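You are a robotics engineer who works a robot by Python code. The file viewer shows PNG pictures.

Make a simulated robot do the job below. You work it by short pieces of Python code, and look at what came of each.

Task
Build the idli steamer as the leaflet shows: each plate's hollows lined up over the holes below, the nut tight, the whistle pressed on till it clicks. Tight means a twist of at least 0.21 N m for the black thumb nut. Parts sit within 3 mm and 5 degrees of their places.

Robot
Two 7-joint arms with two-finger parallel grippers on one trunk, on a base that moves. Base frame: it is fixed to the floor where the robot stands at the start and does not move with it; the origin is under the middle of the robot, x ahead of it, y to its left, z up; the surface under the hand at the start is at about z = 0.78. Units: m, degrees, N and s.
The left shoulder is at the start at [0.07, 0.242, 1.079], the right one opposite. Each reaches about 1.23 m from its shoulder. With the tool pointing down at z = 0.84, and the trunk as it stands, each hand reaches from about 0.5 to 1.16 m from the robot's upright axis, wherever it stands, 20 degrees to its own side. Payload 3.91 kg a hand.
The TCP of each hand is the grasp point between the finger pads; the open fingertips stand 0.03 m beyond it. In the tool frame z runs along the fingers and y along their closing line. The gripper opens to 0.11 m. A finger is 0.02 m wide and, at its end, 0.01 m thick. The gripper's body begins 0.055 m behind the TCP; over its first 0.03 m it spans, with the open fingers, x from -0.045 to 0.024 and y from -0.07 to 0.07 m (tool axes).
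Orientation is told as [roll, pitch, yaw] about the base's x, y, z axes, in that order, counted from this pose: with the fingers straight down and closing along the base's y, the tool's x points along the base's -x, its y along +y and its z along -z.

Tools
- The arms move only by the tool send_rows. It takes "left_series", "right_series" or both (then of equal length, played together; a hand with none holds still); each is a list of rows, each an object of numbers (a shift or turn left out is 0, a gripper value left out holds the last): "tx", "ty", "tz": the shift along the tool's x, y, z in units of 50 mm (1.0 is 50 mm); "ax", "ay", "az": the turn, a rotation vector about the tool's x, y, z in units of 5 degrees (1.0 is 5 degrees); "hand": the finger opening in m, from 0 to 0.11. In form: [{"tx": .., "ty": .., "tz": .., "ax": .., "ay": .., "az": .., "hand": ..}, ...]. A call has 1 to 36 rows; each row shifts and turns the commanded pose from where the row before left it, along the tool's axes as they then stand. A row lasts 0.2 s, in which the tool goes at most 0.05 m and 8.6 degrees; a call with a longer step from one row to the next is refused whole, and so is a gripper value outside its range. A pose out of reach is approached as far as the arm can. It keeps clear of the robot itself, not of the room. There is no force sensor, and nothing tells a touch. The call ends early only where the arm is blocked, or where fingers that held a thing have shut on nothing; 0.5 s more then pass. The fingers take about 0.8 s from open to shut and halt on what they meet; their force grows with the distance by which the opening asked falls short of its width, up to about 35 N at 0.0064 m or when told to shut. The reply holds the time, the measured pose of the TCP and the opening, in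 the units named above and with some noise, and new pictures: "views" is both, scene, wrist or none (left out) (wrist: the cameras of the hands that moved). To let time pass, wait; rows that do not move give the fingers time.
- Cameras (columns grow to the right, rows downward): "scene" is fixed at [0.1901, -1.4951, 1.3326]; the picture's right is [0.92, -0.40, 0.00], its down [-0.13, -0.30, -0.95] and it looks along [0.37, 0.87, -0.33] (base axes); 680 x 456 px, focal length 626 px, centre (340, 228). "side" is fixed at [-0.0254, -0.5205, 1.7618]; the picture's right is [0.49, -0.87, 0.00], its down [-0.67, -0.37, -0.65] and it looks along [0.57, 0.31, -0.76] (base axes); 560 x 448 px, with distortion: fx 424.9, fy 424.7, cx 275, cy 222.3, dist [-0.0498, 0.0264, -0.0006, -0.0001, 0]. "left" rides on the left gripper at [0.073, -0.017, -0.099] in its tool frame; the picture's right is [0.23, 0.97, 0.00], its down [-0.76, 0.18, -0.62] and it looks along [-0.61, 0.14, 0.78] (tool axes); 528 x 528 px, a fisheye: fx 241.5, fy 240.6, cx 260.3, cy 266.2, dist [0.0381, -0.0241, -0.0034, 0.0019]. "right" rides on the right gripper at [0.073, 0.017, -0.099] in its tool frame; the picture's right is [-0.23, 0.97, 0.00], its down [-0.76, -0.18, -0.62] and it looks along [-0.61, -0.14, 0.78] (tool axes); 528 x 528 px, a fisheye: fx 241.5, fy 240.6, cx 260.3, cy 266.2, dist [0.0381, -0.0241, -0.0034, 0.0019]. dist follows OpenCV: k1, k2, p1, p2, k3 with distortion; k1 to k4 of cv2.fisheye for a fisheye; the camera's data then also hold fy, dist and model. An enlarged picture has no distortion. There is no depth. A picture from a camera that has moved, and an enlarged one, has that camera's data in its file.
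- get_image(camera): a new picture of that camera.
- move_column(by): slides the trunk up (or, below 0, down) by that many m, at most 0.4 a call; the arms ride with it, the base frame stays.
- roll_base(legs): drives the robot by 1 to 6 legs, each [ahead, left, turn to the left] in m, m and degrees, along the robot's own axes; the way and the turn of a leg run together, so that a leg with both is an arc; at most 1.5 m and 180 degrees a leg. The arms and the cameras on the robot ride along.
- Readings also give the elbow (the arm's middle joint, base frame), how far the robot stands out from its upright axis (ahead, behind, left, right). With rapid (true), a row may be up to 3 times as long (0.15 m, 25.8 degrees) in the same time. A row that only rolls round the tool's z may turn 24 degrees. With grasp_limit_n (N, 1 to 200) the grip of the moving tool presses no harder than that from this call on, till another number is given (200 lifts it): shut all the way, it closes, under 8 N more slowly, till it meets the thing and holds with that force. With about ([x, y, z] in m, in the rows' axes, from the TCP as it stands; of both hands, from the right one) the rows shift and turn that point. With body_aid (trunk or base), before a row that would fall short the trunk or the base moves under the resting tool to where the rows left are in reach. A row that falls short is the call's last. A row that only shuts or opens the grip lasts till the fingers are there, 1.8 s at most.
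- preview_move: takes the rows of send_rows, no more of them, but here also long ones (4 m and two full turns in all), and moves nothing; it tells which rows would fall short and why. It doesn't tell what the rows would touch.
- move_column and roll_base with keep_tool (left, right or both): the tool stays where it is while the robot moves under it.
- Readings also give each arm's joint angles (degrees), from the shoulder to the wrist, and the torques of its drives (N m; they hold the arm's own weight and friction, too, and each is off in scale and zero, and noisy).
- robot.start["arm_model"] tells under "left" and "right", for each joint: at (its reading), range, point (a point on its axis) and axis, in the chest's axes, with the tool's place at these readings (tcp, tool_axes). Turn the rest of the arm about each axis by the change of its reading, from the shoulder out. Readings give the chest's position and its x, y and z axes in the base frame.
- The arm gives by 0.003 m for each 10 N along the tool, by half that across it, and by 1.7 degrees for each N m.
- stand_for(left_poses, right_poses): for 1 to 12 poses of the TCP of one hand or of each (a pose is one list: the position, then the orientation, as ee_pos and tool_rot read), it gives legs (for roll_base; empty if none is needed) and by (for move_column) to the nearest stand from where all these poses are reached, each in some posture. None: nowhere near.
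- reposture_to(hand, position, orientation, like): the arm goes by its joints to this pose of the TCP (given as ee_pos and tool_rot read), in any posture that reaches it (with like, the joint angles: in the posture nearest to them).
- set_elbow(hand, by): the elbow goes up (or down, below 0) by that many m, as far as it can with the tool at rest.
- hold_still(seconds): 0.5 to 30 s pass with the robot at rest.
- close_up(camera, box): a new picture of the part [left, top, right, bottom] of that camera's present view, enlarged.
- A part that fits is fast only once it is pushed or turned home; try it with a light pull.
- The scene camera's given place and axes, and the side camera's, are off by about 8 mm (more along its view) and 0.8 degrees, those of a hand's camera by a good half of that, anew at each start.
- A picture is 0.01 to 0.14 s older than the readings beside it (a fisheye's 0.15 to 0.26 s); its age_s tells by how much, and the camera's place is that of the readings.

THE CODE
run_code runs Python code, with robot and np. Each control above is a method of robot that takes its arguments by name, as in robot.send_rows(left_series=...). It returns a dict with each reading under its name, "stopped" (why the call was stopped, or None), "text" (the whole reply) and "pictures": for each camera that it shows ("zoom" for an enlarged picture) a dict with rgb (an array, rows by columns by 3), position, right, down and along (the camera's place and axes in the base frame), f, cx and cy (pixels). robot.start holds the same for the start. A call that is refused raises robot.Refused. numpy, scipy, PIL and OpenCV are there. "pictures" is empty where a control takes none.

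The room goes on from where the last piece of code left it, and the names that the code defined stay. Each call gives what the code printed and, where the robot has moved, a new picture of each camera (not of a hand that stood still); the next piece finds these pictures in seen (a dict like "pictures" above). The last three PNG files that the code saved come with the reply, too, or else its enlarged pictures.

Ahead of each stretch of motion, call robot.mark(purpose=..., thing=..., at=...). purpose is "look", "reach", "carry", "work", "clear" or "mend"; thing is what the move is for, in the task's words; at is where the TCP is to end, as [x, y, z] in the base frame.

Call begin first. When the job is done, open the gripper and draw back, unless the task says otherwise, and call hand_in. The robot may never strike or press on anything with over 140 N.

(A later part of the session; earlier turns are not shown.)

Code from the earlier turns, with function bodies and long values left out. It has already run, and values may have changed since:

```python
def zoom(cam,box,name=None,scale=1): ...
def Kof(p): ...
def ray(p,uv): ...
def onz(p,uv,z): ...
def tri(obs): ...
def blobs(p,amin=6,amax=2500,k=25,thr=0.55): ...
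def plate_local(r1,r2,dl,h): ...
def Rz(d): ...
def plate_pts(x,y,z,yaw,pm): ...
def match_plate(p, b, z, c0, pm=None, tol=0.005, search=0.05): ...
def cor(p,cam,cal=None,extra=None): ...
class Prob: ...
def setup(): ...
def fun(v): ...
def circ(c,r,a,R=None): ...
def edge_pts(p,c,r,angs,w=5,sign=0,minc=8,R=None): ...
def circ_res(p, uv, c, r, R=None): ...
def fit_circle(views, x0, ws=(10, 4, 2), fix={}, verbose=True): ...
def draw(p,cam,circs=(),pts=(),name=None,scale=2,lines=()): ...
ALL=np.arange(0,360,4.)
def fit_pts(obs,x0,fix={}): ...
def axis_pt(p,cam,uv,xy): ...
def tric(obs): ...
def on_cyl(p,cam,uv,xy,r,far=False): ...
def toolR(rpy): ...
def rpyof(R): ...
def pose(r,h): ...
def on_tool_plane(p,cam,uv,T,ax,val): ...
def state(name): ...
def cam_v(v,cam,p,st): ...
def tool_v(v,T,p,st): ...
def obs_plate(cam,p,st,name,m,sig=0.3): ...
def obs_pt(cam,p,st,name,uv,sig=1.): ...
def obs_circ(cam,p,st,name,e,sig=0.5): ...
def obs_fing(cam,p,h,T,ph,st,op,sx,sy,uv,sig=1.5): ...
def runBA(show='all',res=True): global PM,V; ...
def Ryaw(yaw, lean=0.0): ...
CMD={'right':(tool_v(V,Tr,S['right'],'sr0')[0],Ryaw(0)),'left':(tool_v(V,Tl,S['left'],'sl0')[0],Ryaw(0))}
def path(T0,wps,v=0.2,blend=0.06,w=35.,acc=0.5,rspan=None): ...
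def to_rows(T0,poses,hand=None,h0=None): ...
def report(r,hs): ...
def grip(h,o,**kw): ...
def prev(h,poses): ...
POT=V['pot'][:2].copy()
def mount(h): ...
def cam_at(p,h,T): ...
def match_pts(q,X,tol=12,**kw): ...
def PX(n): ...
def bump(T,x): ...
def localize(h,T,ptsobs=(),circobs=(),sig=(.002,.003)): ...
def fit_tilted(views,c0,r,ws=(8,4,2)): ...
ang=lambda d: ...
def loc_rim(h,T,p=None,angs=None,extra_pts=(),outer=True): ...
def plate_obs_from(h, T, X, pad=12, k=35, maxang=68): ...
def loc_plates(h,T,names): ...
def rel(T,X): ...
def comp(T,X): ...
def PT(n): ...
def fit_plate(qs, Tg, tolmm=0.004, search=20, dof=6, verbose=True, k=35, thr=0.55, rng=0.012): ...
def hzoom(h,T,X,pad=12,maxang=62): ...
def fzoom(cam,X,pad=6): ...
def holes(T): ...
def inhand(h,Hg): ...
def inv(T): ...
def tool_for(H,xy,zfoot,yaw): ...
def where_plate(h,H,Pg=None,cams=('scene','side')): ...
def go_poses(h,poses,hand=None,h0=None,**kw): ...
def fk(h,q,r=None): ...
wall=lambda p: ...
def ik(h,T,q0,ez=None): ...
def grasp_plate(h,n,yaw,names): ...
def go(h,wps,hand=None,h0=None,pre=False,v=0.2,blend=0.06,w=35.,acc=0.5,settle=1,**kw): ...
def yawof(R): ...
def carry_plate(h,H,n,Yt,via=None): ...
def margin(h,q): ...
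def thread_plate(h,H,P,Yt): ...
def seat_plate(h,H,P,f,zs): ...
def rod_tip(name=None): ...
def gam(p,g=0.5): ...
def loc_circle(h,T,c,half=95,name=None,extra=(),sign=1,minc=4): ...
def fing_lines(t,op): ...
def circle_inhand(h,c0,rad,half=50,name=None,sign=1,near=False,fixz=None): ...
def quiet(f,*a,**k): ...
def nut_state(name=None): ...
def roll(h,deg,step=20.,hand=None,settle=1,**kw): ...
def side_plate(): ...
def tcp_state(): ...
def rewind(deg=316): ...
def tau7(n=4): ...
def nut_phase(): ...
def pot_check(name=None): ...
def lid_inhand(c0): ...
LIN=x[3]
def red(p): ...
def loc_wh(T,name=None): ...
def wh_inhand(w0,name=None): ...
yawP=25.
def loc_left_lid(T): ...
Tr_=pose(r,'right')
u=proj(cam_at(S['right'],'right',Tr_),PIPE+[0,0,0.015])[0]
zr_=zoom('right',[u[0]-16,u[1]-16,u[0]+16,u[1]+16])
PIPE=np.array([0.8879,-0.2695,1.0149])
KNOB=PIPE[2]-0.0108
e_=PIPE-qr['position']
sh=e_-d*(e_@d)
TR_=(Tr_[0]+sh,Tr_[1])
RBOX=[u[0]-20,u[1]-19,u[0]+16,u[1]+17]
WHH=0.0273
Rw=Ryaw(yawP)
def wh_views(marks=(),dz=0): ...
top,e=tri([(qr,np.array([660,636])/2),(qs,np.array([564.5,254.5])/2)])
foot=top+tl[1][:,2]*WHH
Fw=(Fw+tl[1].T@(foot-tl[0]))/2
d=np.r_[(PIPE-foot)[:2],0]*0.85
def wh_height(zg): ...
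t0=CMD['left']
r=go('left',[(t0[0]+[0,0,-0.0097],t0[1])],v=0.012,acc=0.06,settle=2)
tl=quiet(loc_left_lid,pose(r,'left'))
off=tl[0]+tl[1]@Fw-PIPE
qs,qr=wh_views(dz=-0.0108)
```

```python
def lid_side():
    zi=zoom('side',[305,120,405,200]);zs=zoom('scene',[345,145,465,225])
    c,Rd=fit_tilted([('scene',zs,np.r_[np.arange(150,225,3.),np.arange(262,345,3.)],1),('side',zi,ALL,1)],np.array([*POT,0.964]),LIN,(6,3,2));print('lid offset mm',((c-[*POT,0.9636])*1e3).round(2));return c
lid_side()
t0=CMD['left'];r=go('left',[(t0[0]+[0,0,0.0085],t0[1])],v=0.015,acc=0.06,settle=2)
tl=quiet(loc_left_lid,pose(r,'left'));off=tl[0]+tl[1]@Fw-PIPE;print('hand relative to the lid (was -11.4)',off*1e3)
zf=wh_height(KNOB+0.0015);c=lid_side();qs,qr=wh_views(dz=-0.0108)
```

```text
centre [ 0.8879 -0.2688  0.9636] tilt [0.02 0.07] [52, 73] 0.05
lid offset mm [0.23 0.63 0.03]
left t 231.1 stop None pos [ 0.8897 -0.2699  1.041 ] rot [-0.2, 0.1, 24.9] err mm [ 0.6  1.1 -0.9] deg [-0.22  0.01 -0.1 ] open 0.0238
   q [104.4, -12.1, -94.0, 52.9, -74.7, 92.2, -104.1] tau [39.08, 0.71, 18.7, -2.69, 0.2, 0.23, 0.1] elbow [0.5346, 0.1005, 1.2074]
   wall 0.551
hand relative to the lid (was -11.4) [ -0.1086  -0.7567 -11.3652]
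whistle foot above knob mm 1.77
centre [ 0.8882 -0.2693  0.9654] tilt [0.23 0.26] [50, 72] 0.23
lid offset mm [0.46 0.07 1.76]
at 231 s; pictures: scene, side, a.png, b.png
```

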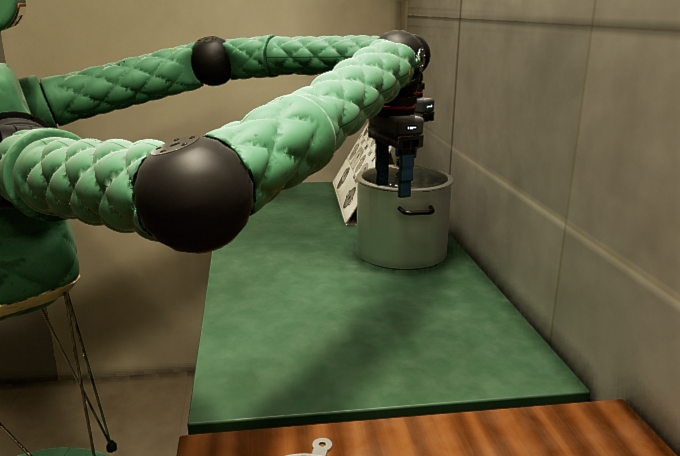

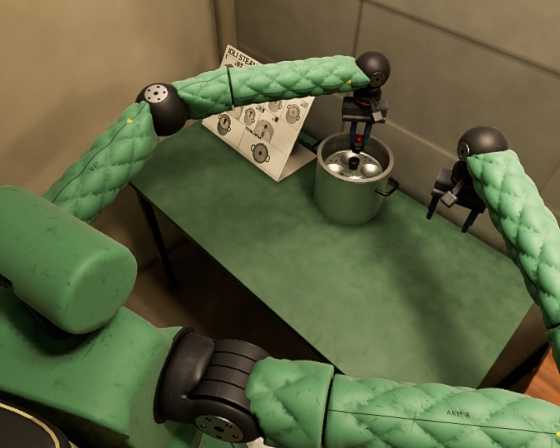

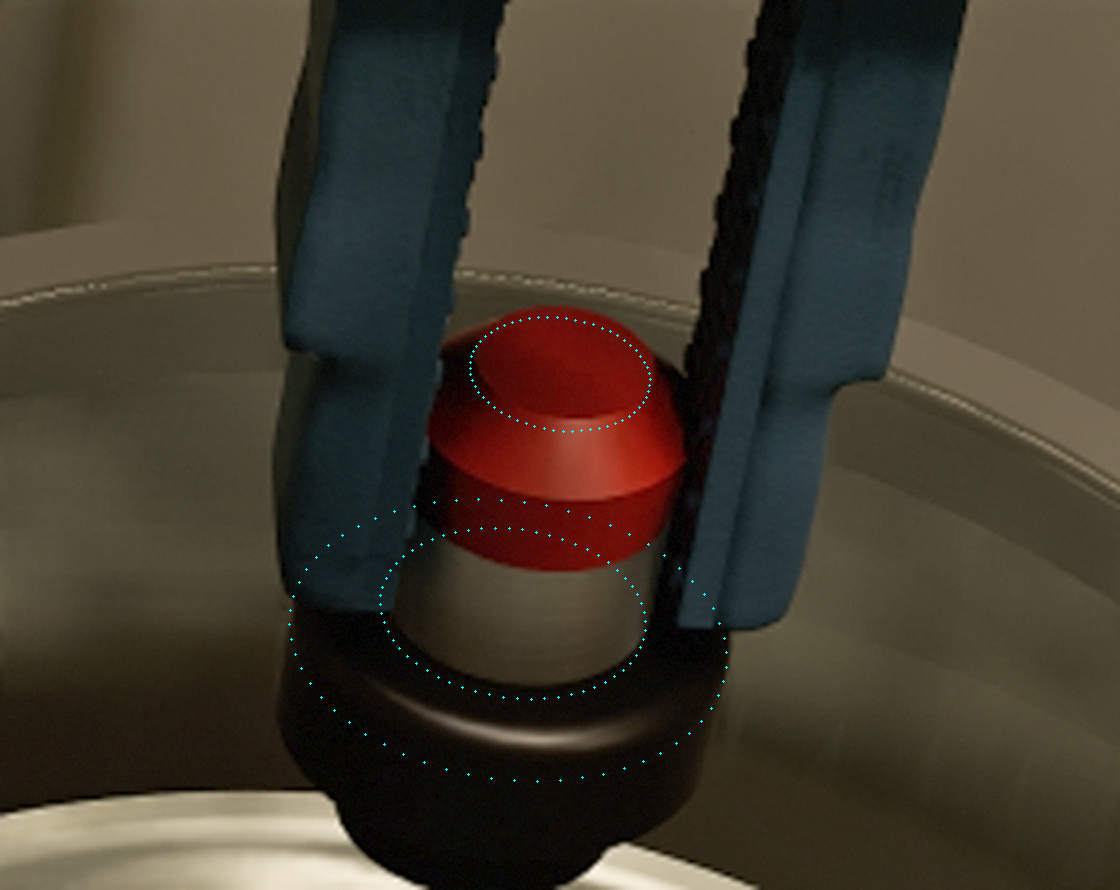

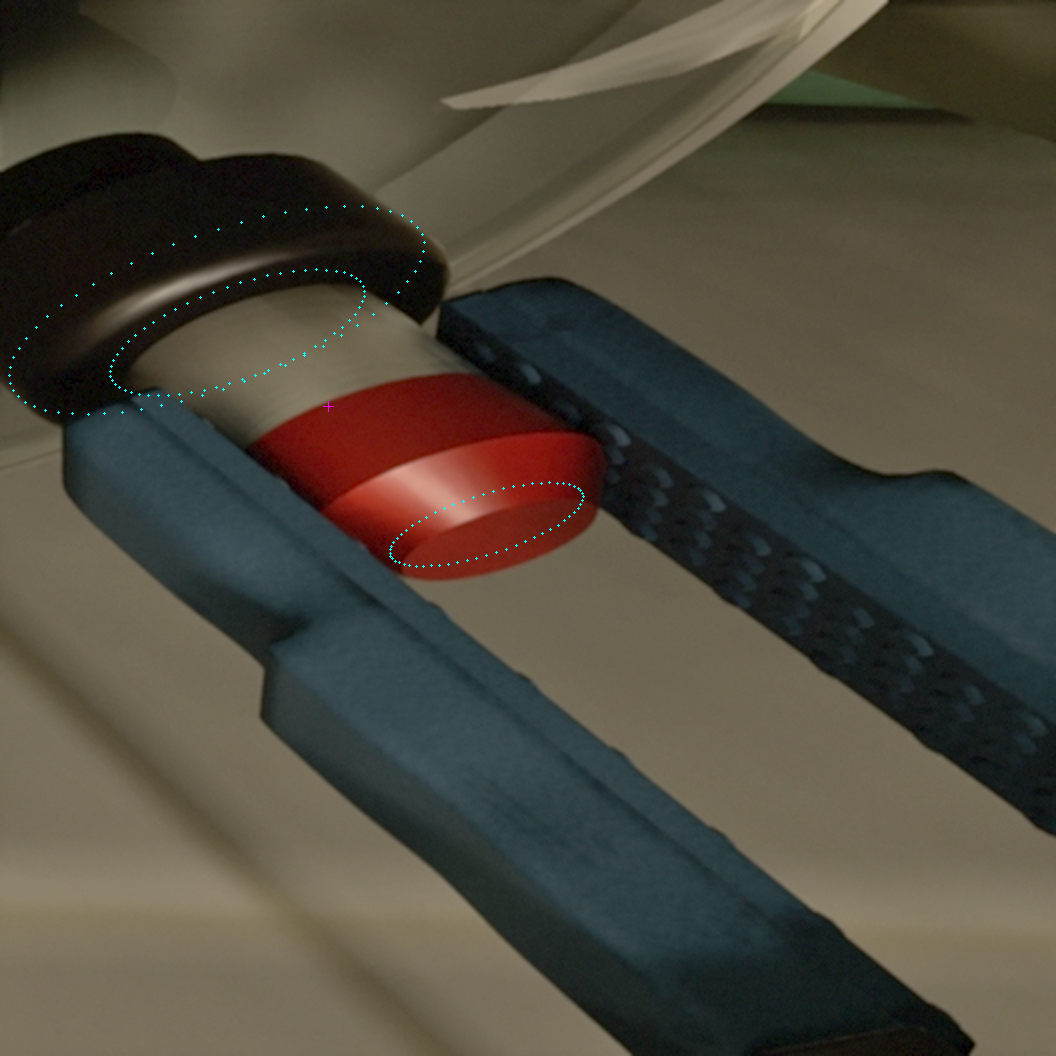

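```python
t0=CMD['left'];r=go('left',[(t0[0]+[-0.0003,0,-0.0036],t0[1])],v=0.015,acc=0.06,settle=1)
c=lid_side()
if abs(c[2]-0.9636)<0.0005 and np.linalg.norm(c[:2]-POT)<0.002:
    park=np.array([0.76,-0.03,1.15])
    robot.mark(purpose="clear",thing="whistle",at=[float(x) for x in park])
    r=grip('left',0.07);CMD['left']=t0=pose(r,'left')
    wps=[(np.r_[t0[0][:2],1.14],t0[1],0.04),(park,Ryaw(yawP))]
    pr=go('left',wps,pre=True,v=0.2,acc=0.3);assert 'every row' in pr['text']
    r=go('left',wps,v=0.2,acc=0.3)
    c=lid_side();wh_height(KNOB);side_plate()
    zoom('side',[300,120,410,230],'a.png',2);zoom('scene',[335,140,475,275],'b.png',1.6);zoom('right',RBOX,'c.png',1.6)
```

```text
left t 232.0 stop None pos [ 0.8894 -0.2718  1.0391] rot [-0.4, 0.0, 24.9] err mm [ 0.6 -0.8  0.8] deg [-0.36 -0.17 -0.1 ] open 0.0238
   q [104.3, -12.1, -94.0, 53.1, -74.8, 91.9, -104.0] tau [35.19, -0.75, 15.48, -1.6, 0.26, 0.24, 0.39] elbow [0.5368, 0.1016, 1.2054]
   wall 0.549
centre [ 0.8881 -0.2697  0.9636] tilt [0.02 0.06] [52, 71] 0.15
lid offset mm [ 0.37 -0.33  0.04]
left t 233.1 stop None pos [ 0.8891 -0.2708  1.0385] rot [-0.4, 0.0, 24.9] err mm [0.3 0.2 0.2] deg [-0.36 -0.17 -0.1 ] open 0.0702
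   q [104.2, -12.0, -94.0, 53.1, -74.8, 91.9, -104.1] tau [36.83, -1.35, 17.23, -2.8, 0.27, 0.34, 0.52] elbow [0.5365, 0.1027, 1.2069]
14 every row is in reach
left t 236.7 stop None pos [ 0.7612 -0.0299  1.1498] rot [0.0, 0.2, 25.0] err mm [ 1.2  0.1 -0.2] deg [-0.08  0.18 -0.  ] open 0.0702
   q [111.4, 17.9, -89.9, 87.9, -70.0, 96.9, -97.9] tau [33.49, -6.86, 20.41, -3.61, 0.34, 0.21, 0.61] elbow [0.4539, 0.3714, 1.2725]
   wall 0.31
centre [ 0.8881 -0.2697  0.9636] tilt [0.01 0.06] [52, 78] 0.17
lid offset mm [ 0.41 -0.33  0.02]
whistle foot above knob mm -0.23
plate [ 0.8885 -0.2692  0.903 ] rpy [  0.     0.   -15.29] shift mm [ 1.49  0.78 -0.  ] turn [0.   0.   0.01] n [6] rms 0.05
at 237 s; pictures: scene, left, side, a.png, b.png, c.png
```

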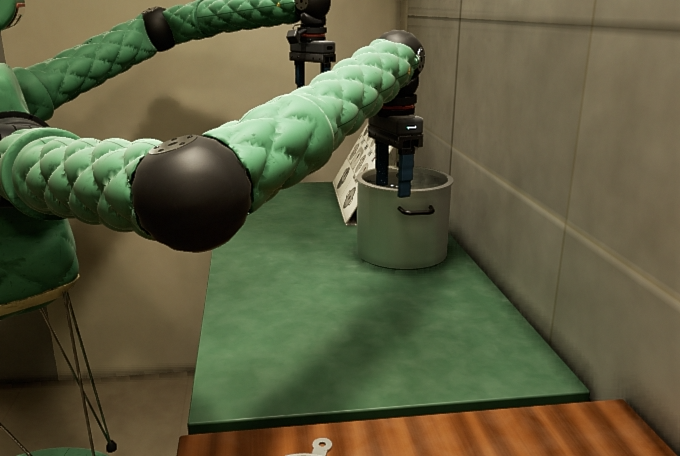

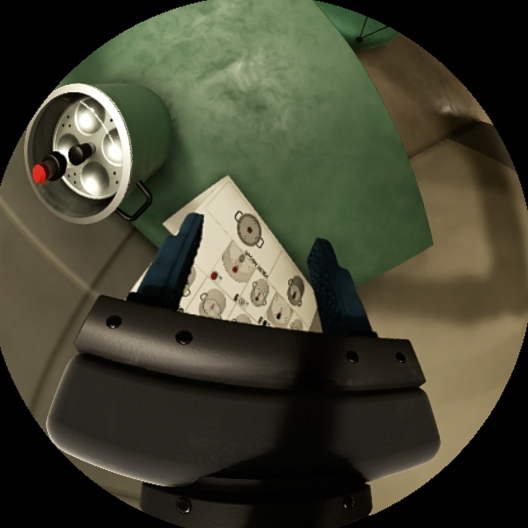

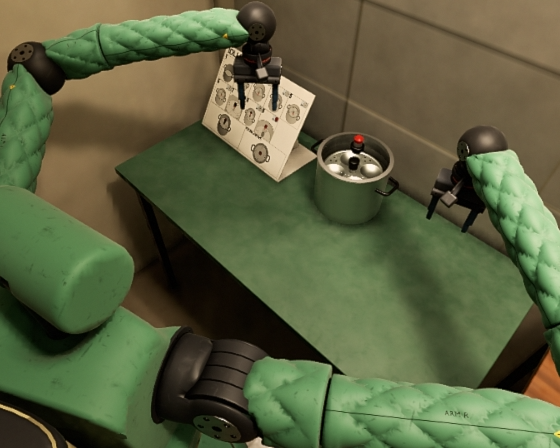

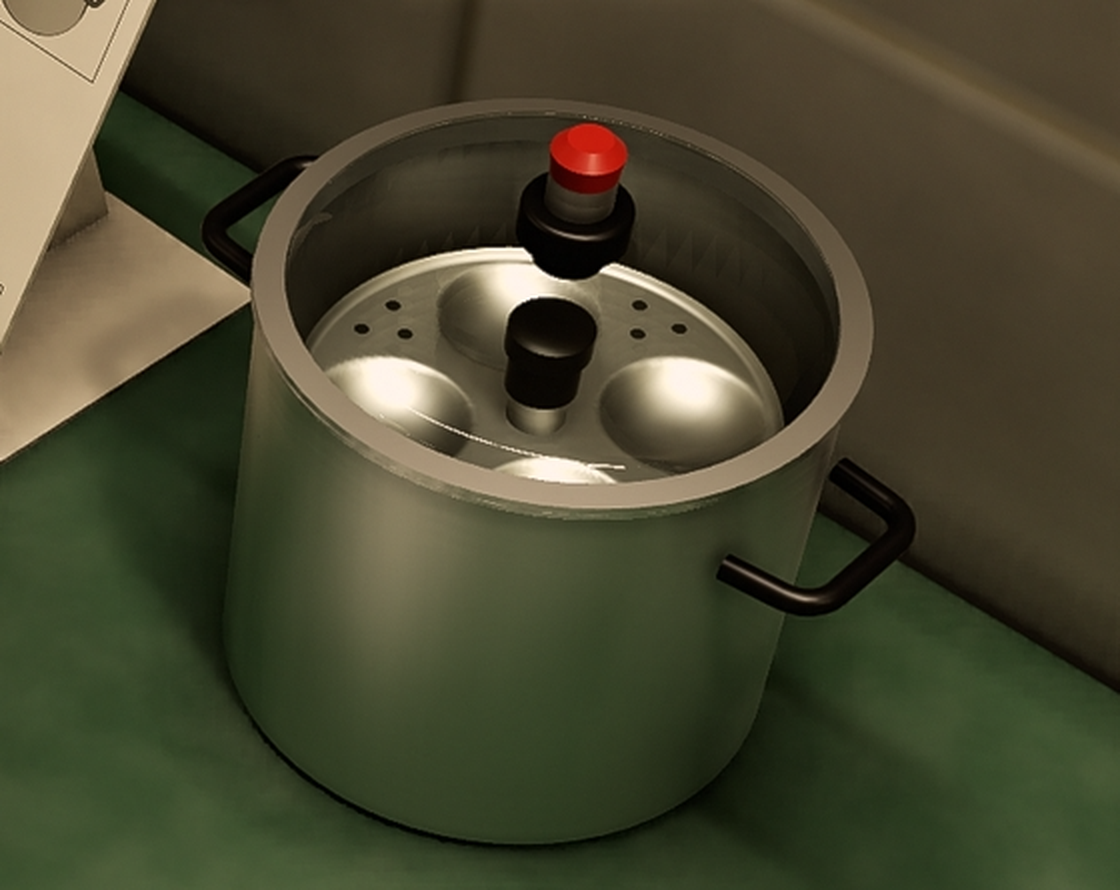

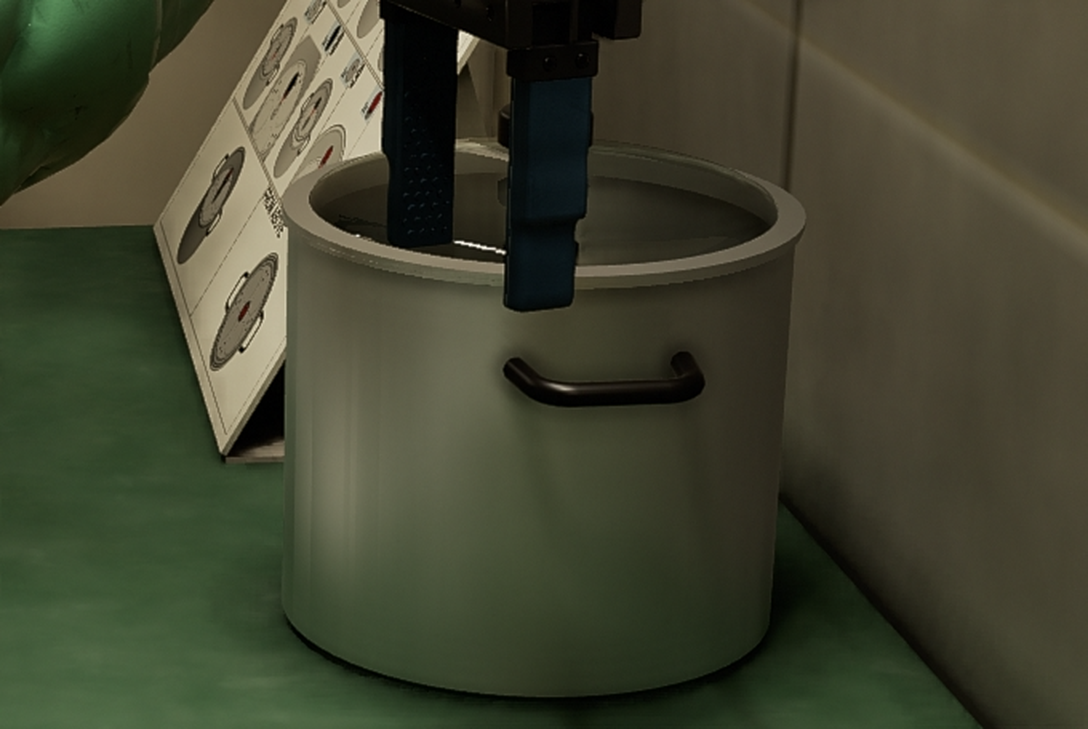

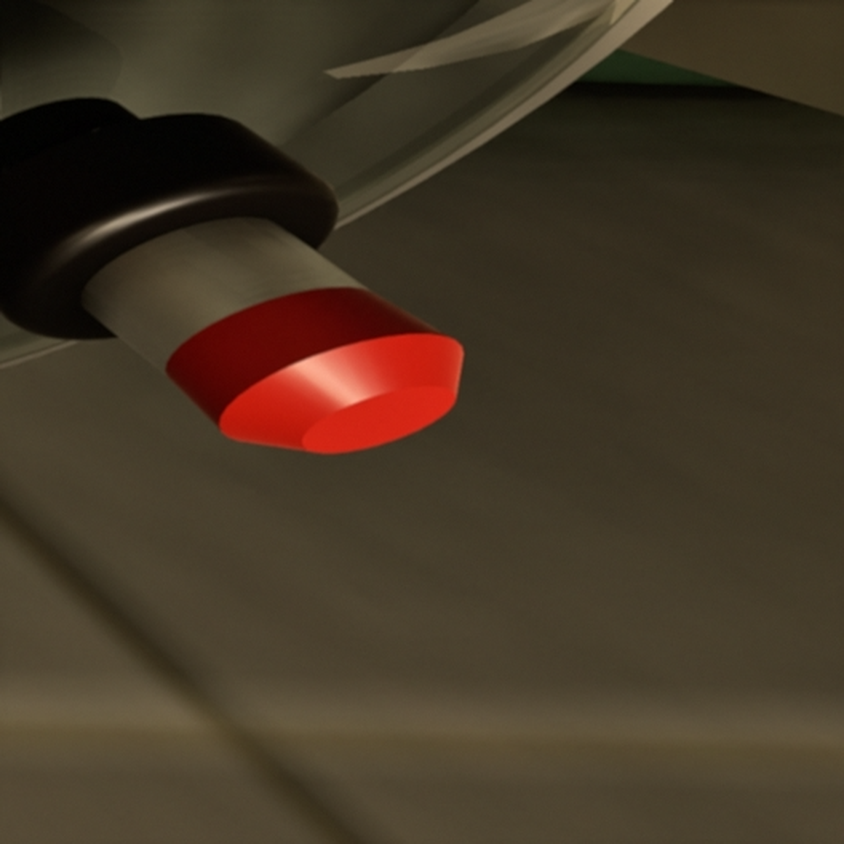

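Request:
hand_in()

```text
Handed in.
```

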